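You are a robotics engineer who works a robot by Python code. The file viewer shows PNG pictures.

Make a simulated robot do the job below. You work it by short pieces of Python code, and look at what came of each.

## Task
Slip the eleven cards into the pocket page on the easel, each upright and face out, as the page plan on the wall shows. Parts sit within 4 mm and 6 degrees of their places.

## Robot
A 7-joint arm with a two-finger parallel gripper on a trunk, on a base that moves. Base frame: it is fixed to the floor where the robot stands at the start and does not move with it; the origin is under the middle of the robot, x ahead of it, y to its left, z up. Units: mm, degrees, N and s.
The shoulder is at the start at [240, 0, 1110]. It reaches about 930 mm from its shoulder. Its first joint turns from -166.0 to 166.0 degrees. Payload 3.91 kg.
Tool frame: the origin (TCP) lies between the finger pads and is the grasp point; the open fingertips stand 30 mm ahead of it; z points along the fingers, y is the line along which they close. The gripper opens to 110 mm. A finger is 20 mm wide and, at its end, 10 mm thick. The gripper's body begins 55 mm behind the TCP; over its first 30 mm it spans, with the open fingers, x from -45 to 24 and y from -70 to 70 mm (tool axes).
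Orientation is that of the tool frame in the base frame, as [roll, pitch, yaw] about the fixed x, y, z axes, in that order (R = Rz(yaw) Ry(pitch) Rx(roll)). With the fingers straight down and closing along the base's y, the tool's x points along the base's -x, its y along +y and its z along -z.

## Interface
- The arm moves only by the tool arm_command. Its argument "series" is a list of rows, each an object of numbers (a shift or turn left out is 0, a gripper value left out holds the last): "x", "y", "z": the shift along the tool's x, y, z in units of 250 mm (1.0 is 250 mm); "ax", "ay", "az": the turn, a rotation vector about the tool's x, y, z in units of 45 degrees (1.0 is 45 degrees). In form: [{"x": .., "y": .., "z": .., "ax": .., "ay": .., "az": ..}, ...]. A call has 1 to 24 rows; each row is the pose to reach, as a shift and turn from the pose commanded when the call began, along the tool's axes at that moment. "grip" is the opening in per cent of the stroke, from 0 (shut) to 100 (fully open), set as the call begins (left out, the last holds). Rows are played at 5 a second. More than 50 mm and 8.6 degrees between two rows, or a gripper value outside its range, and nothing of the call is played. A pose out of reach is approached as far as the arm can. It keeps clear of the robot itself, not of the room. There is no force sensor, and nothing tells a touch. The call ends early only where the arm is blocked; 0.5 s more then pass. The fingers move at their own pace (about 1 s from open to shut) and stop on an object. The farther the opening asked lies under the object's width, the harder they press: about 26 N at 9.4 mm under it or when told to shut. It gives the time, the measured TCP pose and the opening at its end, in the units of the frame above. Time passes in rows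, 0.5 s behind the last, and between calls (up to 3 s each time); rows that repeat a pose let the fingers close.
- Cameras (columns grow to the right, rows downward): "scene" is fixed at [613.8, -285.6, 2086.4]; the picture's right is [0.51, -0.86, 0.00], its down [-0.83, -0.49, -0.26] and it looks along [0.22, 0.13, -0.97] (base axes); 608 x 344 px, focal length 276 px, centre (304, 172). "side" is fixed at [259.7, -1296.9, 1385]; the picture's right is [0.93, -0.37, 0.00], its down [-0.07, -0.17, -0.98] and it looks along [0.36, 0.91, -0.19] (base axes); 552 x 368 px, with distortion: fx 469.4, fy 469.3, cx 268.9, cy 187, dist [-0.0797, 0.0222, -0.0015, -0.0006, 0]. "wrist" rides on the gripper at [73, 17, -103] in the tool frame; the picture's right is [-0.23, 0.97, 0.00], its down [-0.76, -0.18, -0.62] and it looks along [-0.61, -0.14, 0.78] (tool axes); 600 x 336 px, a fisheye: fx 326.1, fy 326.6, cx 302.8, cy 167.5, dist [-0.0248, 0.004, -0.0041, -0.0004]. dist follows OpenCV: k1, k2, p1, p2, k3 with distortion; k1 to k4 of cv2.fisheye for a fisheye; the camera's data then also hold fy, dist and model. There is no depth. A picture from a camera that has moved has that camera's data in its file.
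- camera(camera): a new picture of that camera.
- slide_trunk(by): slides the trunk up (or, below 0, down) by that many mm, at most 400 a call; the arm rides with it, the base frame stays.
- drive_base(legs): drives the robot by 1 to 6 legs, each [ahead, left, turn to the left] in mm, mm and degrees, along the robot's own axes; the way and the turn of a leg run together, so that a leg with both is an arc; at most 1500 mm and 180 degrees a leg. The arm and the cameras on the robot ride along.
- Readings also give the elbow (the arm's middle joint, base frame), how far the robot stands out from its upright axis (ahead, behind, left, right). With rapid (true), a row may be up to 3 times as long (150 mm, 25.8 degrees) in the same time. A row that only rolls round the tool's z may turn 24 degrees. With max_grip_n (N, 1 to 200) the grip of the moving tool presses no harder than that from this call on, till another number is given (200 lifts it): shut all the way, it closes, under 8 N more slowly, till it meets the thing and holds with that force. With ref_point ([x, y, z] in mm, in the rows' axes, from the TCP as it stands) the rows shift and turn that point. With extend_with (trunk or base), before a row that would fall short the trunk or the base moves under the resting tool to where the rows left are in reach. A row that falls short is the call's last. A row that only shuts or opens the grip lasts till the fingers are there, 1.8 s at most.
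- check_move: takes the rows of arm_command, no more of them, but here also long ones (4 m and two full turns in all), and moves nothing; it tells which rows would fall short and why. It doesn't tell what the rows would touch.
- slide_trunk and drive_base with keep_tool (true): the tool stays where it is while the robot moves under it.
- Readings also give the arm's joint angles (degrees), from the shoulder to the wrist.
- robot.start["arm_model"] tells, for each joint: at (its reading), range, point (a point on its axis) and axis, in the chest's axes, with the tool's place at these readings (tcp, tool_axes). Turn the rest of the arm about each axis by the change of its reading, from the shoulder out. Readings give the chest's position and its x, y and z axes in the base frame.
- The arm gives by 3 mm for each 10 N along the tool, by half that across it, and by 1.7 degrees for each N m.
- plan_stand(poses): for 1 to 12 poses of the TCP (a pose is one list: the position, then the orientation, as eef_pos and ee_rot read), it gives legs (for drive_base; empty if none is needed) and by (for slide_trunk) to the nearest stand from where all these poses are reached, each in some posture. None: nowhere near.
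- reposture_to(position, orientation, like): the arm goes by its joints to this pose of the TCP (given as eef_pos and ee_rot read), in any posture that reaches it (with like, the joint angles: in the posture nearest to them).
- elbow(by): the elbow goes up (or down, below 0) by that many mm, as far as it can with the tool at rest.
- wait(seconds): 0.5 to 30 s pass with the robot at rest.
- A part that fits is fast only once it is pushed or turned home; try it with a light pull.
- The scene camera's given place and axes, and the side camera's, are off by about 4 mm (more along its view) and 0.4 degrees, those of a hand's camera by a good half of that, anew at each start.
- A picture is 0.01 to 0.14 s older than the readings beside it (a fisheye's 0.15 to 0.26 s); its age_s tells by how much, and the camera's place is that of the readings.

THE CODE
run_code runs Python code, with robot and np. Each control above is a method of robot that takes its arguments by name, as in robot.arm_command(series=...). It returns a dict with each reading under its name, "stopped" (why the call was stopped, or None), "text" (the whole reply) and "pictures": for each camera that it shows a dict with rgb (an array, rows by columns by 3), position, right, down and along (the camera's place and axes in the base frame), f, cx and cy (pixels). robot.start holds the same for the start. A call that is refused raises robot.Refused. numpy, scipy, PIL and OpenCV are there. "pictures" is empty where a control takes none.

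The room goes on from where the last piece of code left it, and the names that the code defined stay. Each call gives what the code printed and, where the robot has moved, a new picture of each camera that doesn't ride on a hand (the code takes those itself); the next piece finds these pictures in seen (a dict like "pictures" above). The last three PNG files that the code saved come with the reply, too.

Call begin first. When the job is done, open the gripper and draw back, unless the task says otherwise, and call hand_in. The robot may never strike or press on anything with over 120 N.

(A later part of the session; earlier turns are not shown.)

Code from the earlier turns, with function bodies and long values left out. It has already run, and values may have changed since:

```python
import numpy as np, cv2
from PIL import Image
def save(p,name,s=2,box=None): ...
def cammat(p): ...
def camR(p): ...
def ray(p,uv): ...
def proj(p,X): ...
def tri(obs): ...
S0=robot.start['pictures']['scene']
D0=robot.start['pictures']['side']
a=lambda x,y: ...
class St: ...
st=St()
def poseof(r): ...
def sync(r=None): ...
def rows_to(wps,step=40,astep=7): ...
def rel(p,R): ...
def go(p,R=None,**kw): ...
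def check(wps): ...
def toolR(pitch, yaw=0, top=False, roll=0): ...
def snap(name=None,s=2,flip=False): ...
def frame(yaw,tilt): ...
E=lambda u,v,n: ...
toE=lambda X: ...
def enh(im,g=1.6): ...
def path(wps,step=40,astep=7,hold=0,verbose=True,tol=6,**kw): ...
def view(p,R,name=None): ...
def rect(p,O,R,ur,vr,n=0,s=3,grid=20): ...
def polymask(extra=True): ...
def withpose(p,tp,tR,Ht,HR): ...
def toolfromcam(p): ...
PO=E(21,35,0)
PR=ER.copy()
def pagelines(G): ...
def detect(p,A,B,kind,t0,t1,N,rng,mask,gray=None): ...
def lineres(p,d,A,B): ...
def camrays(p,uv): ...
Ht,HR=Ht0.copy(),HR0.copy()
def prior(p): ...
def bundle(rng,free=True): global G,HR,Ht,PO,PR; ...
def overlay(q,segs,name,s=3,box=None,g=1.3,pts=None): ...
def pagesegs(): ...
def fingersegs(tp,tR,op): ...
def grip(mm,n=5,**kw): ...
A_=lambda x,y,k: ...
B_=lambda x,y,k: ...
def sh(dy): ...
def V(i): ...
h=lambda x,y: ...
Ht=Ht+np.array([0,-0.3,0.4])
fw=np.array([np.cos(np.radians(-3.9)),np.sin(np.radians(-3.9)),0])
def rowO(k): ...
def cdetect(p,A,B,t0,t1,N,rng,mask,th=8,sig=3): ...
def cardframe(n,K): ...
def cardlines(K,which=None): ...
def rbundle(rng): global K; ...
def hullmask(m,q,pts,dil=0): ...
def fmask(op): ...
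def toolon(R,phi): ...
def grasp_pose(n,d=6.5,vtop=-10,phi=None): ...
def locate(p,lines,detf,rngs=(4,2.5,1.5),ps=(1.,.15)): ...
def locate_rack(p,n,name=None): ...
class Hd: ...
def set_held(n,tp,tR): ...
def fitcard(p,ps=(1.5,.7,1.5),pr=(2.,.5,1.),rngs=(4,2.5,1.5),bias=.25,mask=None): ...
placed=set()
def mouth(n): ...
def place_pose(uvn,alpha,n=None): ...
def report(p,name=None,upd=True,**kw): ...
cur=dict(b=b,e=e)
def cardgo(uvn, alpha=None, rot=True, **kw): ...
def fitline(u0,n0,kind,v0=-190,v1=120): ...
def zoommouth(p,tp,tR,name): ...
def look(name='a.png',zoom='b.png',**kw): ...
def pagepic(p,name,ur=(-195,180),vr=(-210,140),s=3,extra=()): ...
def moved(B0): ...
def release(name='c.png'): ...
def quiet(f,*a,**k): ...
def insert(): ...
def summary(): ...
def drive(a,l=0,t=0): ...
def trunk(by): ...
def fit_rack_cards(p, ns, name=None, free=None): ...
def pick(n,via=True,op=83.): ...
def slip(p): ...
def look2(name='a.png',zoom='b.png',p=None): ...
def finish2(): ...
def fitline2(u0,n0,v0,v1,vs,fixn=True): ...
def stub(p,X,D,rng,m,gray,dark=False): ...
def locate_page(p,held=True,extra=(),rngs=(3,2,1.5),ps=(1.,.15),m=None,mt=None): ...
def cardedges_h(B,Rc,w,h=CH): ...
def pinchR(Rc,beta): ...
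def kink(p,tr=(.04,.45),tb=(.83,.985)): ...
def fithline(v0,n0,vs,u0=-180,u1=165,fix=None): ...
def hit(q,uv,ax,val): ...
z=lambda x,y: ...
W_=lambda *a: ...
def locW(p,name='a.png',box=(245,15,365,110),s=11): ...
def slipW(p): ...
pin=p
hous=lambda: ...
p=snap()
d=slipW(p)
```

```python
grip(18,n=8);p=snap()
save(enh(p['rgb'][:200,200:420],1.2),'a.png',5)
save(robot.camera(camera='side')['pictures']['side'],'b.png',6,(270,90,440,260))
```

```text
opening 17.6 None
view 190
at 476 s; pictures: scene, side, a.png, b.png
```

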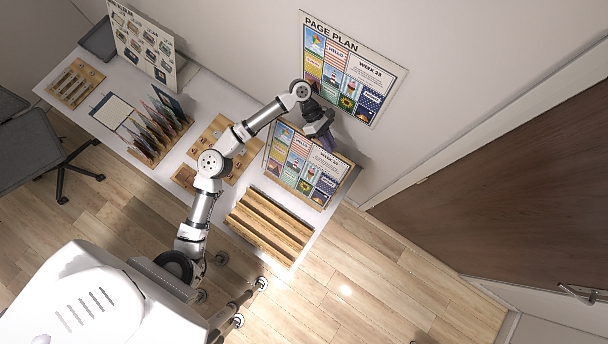

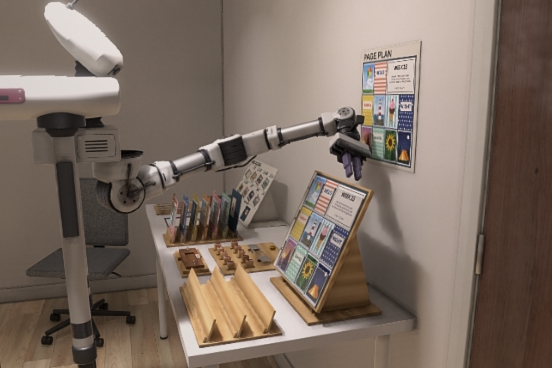

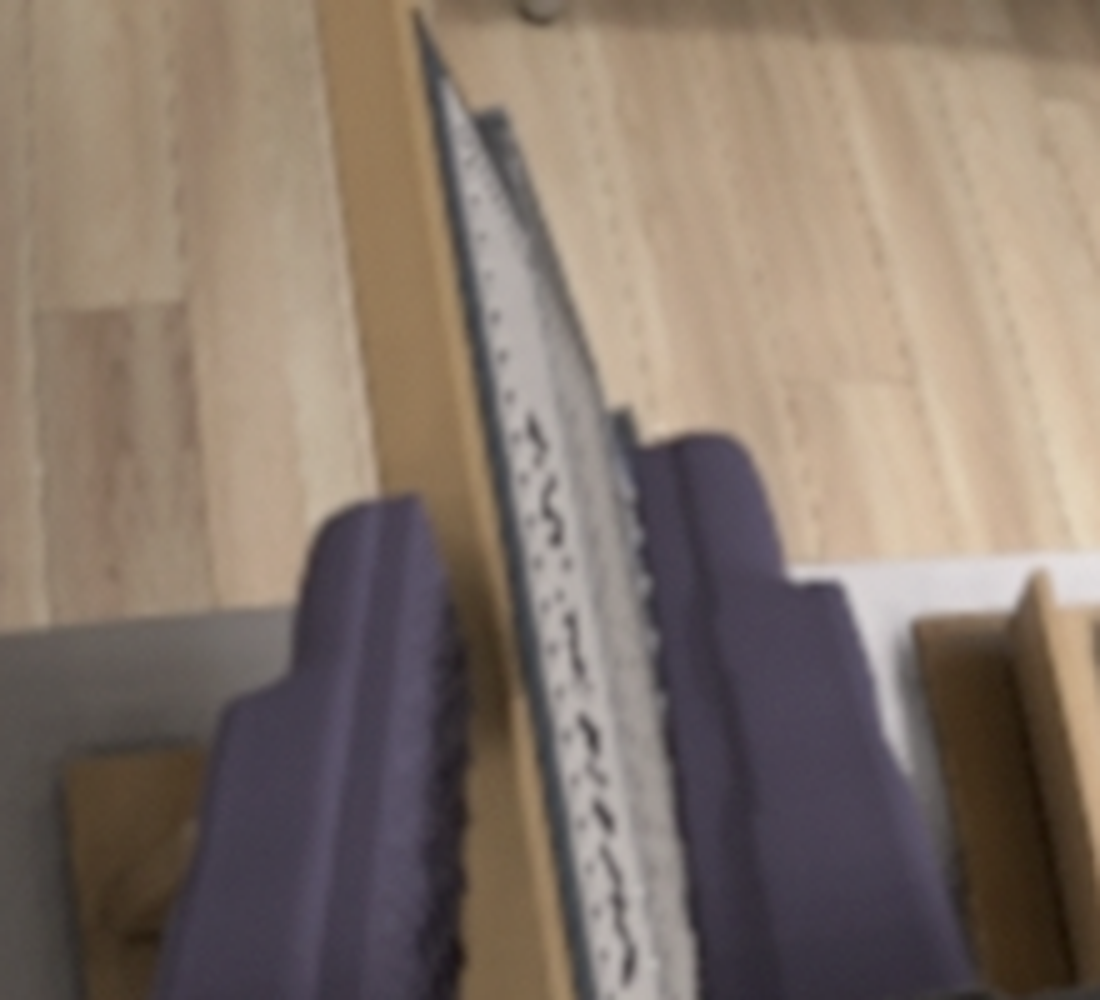

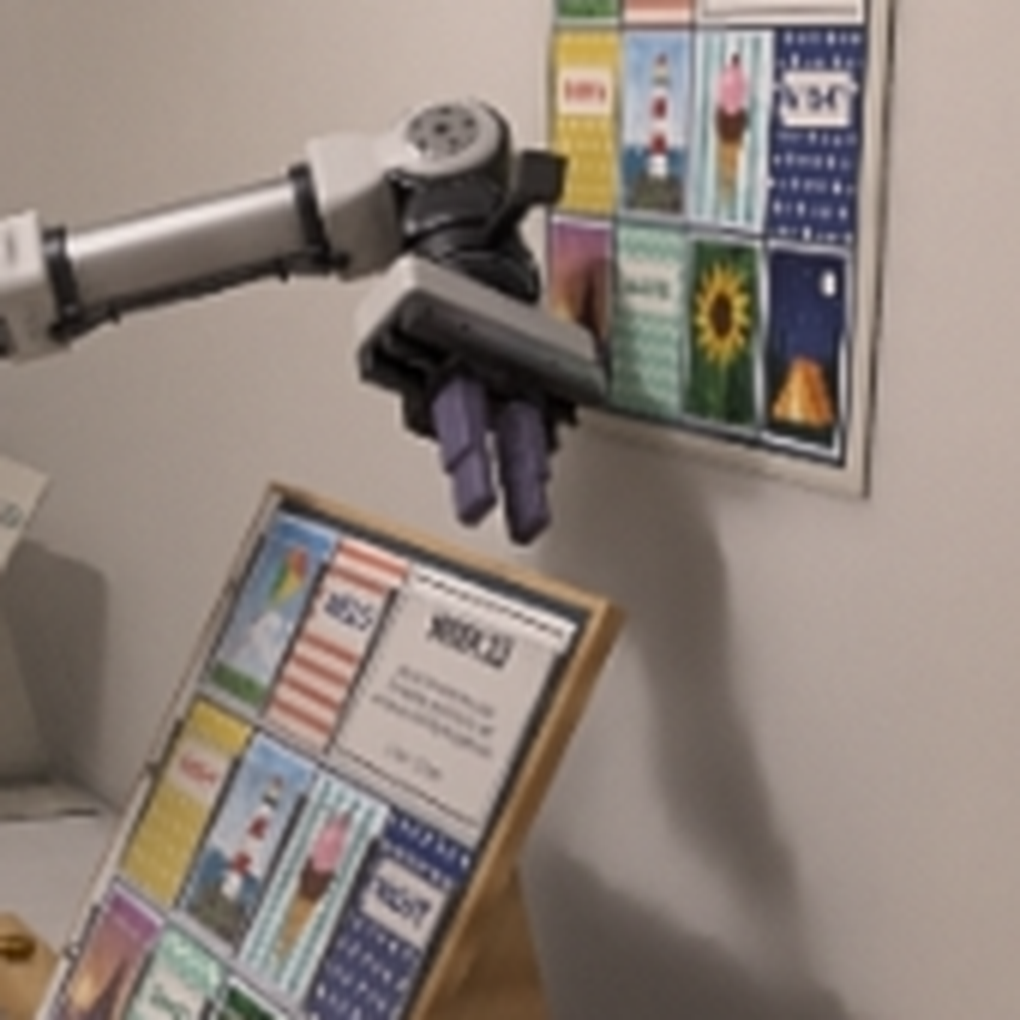

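```python
placed.add('week')
path([(st.p+PR@[0,8,25],st.R),(st.p-fw*150+[0,20,20],st.R)],step=15,verbose=False)
drive(-220)
path([([680,-110,1200],toolR(40,-30,True)),([680,-120,1180],toolR(20,-3.9,True))],grip=100,hold=3)
pv=[]
go(PO+PR@[0,110,170],toolR(16,-3.9,True),hold=4);pv.append(snap())
go(PO+PR@[0,-40,150],toolR(23,-3.9,True),hold=4);pv.append(snap())
for p,nm,vr in zip(pv,('a.png','b.png'),((-110,145),(-215,30))):
    tp,tR,_=locate_page(p,held=False)
    Image.fromarray(enh(rect(withpose(p,tp,tR,Ht,HR),PO,PR,(-195,180),vr,n=2,s=3.6,grid=20),1.2)).save(nm)
q=seen['side'];save(robot.camera(camera='side')['pictures']['side'],'c.png',4,(260,30,440,330))
```

```text
None [-113.3, -3.2, 0.3] [578.7, -162.8, 1211.7]
at [ 681. -120. 1180.] err [1. 0. 0.] rot err [0.05, -0.2, 0.19] open 109.9 J [-49.0, 108.8, 80.9, 125.0, 139.8, 72.7, -87.4] t 485.1
at [ 781.6 -127.1 1205.5] err [ 1.  -0.7  2.4] rot err [-0.06, -0.1, 0.31] open 109.9 J [-41.1, 107.3, 84.4, 106.1, 143.8, 63.3, -81.3] t 486.6
view 191
at [ 738.5 -123.3 1061.2] err [2.9 0.  2.6] rot err [0.14, -0.21, 0.07] open 109.9 J [-42.9, 98.7, 94.5, 116.5, 152.7, 67.4, -89.0] t 488.3
view 192
  locate n=67 rms=0.04 shift [-0.8  0.6  0.7] [0.07, -0.03, 0.04]
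  locate n=47 rms=0.06 shift [-0.   0.1  0. ] [-0.03, -0.06, 0.03]
at 488 s; pictures: scene, side, a.png, b.png, c.png
```

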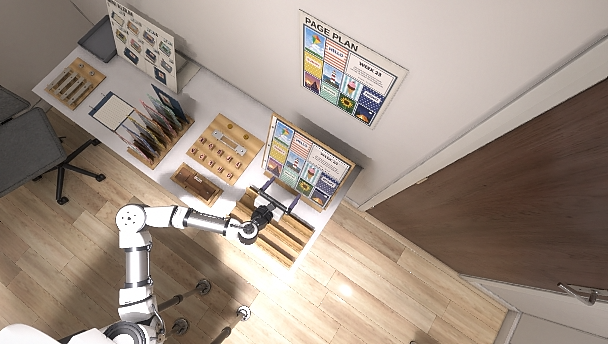

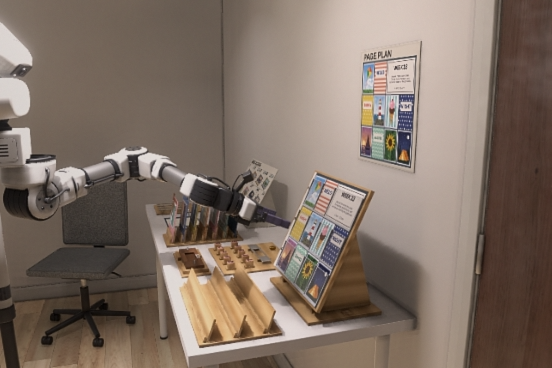

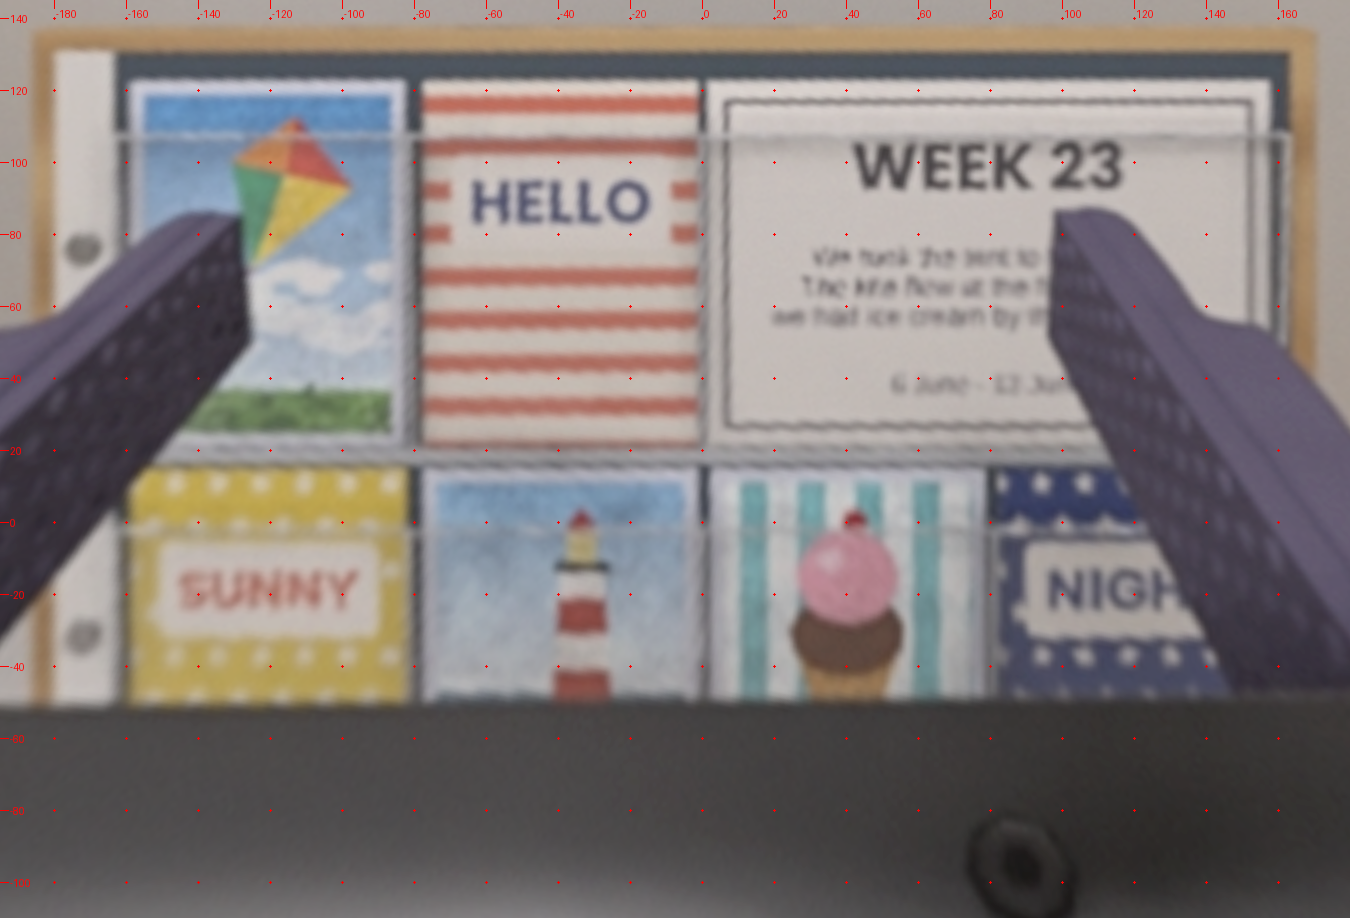

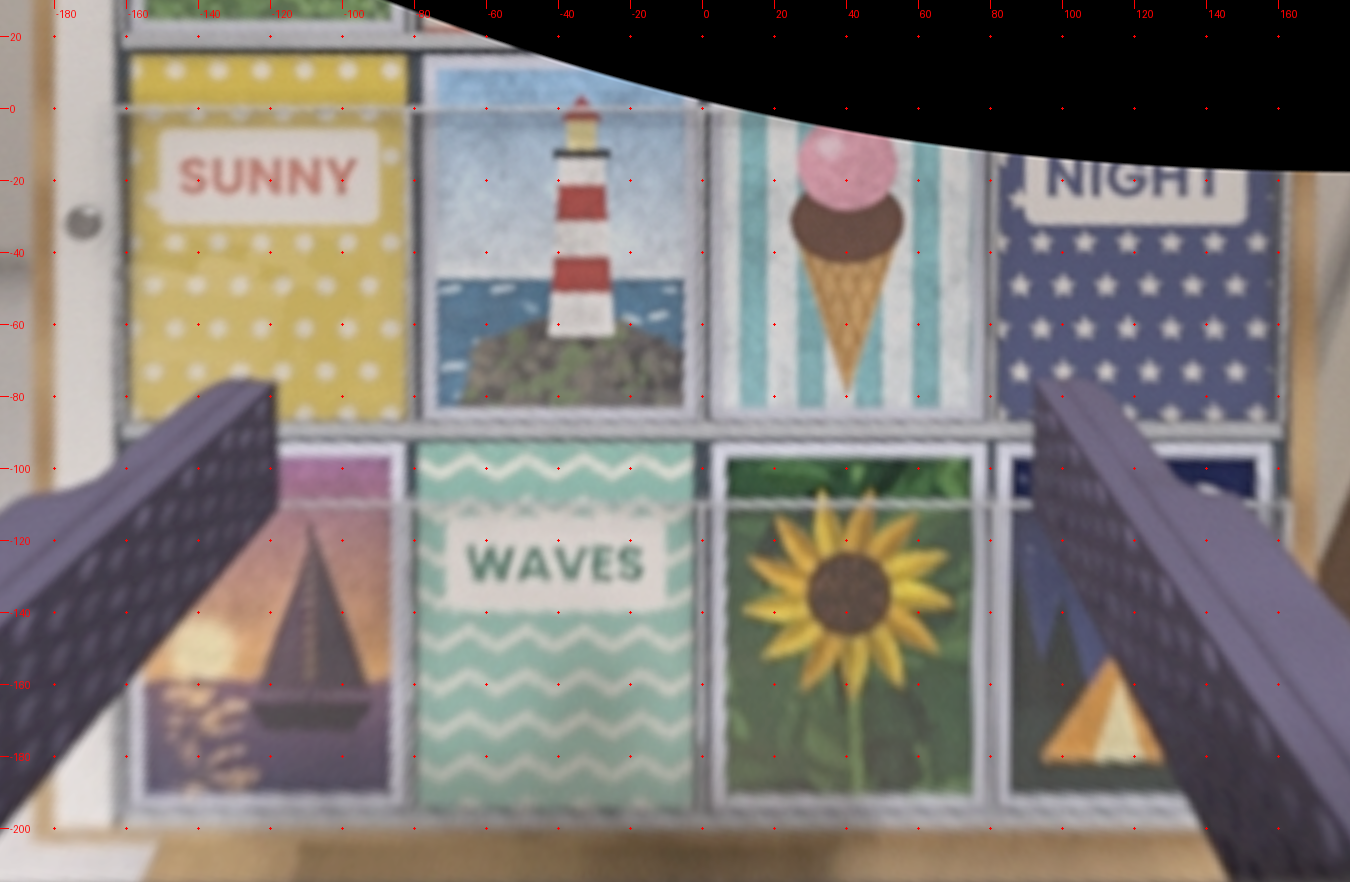

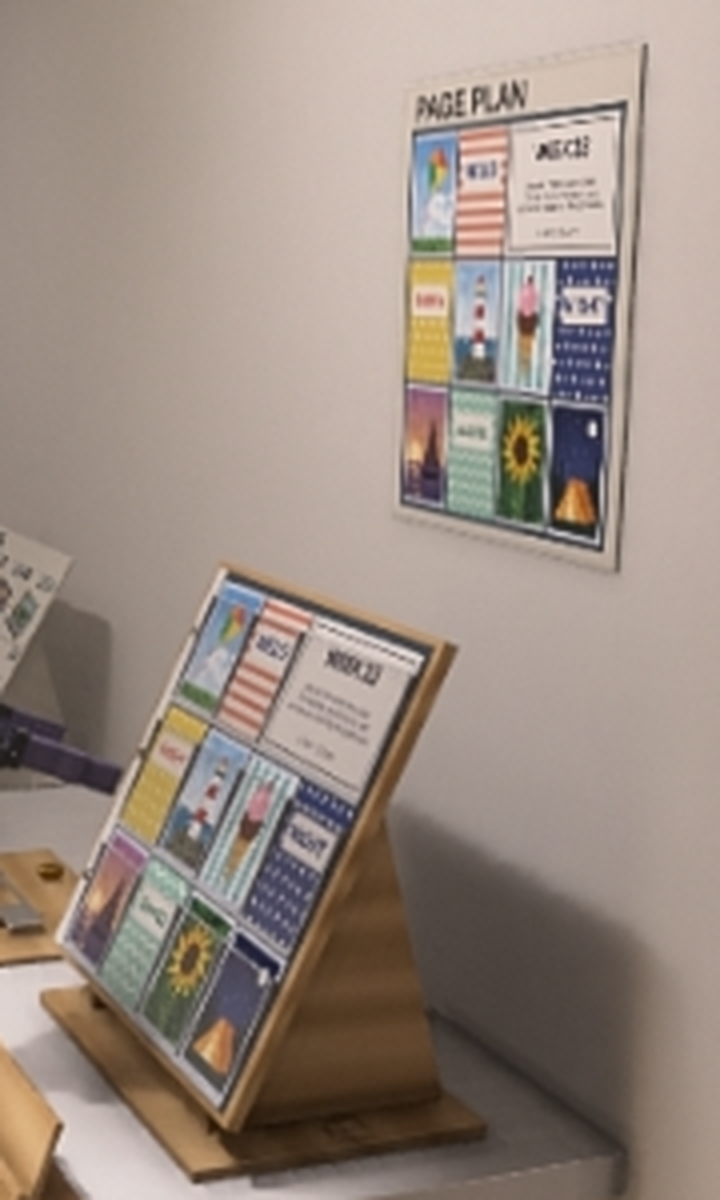

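```python
go([600,-120,1200],toolR(45,-3.9,True),hold=3)
st.last=robot.wait(seconds=2)
s1=robot.camera(camera='scene')['pictures']['scene']['rgb'];d1=robot.camera(camera='side')['pictures']['side']['rgb']
save(np.hstack([S0['rgb'][:280,20:380],s1[:280,20:380]]),'a.png',2.2)
save(np.hstack([D0['rgb'][140:368,130:430],d1[140:368,130:430]]),'b.png',2.6)
```

```text
at [ 600.7 -118.7 1200.2] err [0.7 1.3 0.2] rot err [0.01, 0.2, -0.0] open 109.9 J [-49.0, 109.4, 64.8, 122.9, 103.1, 87.0, -74.0] t 490.0
at 492 s; pictures: scene, side, a.png, b.png
```

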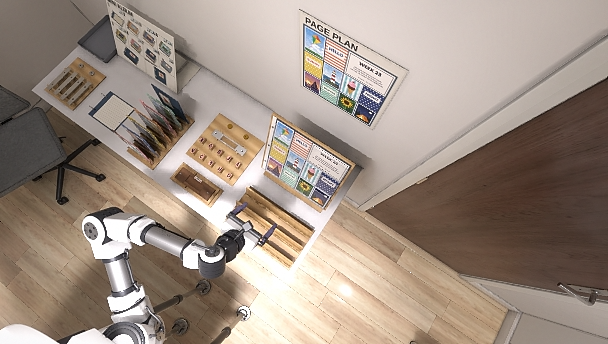

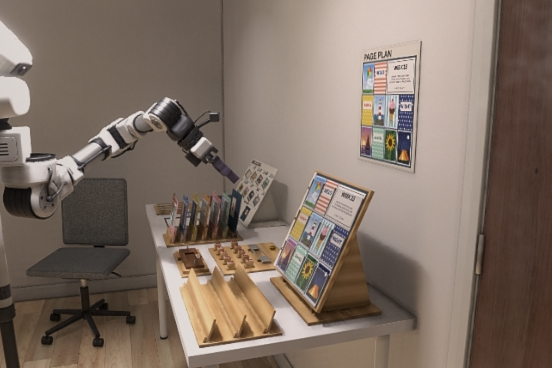

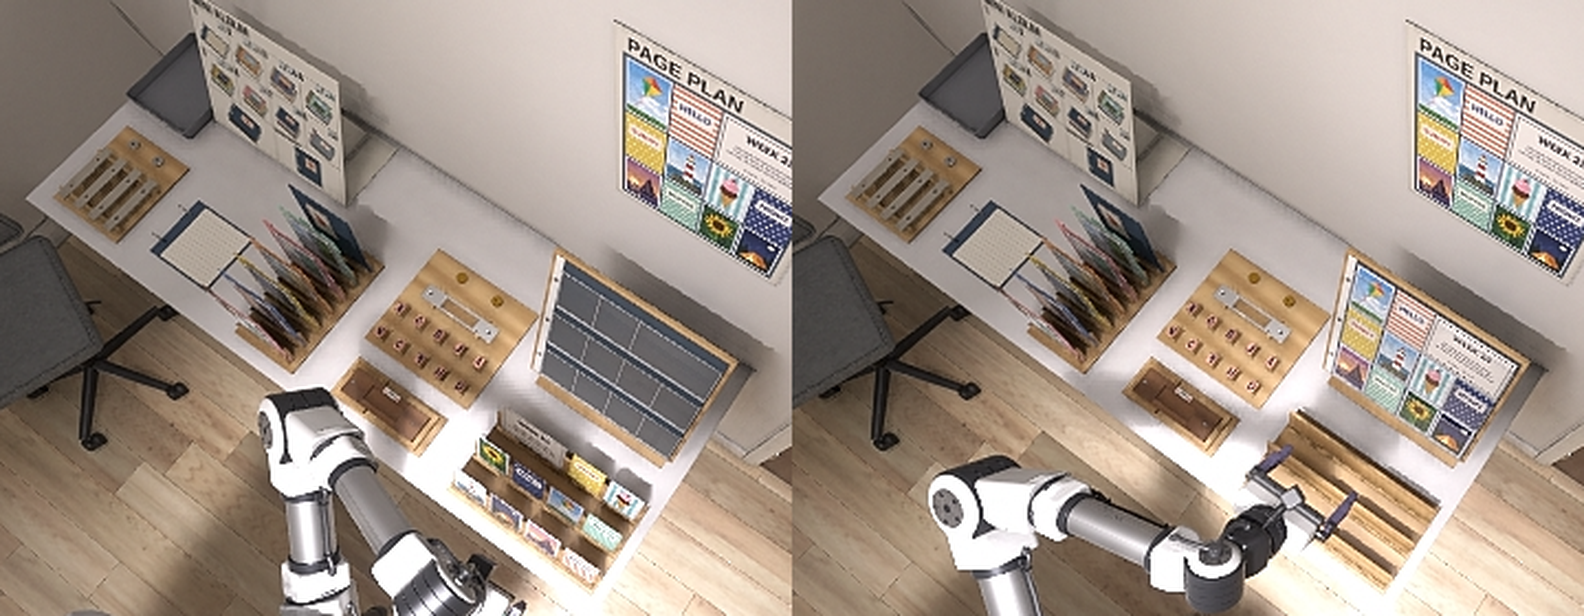

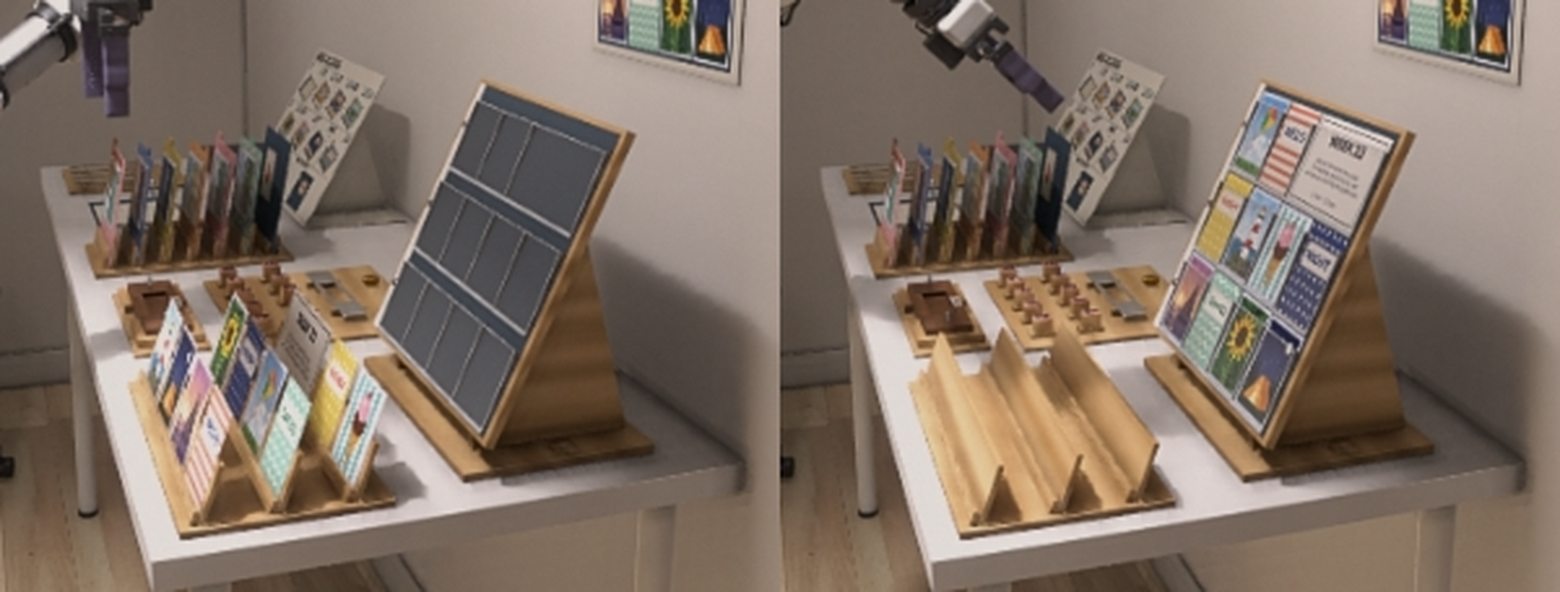

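Request:
hand_in()

```text
Handed in.
```

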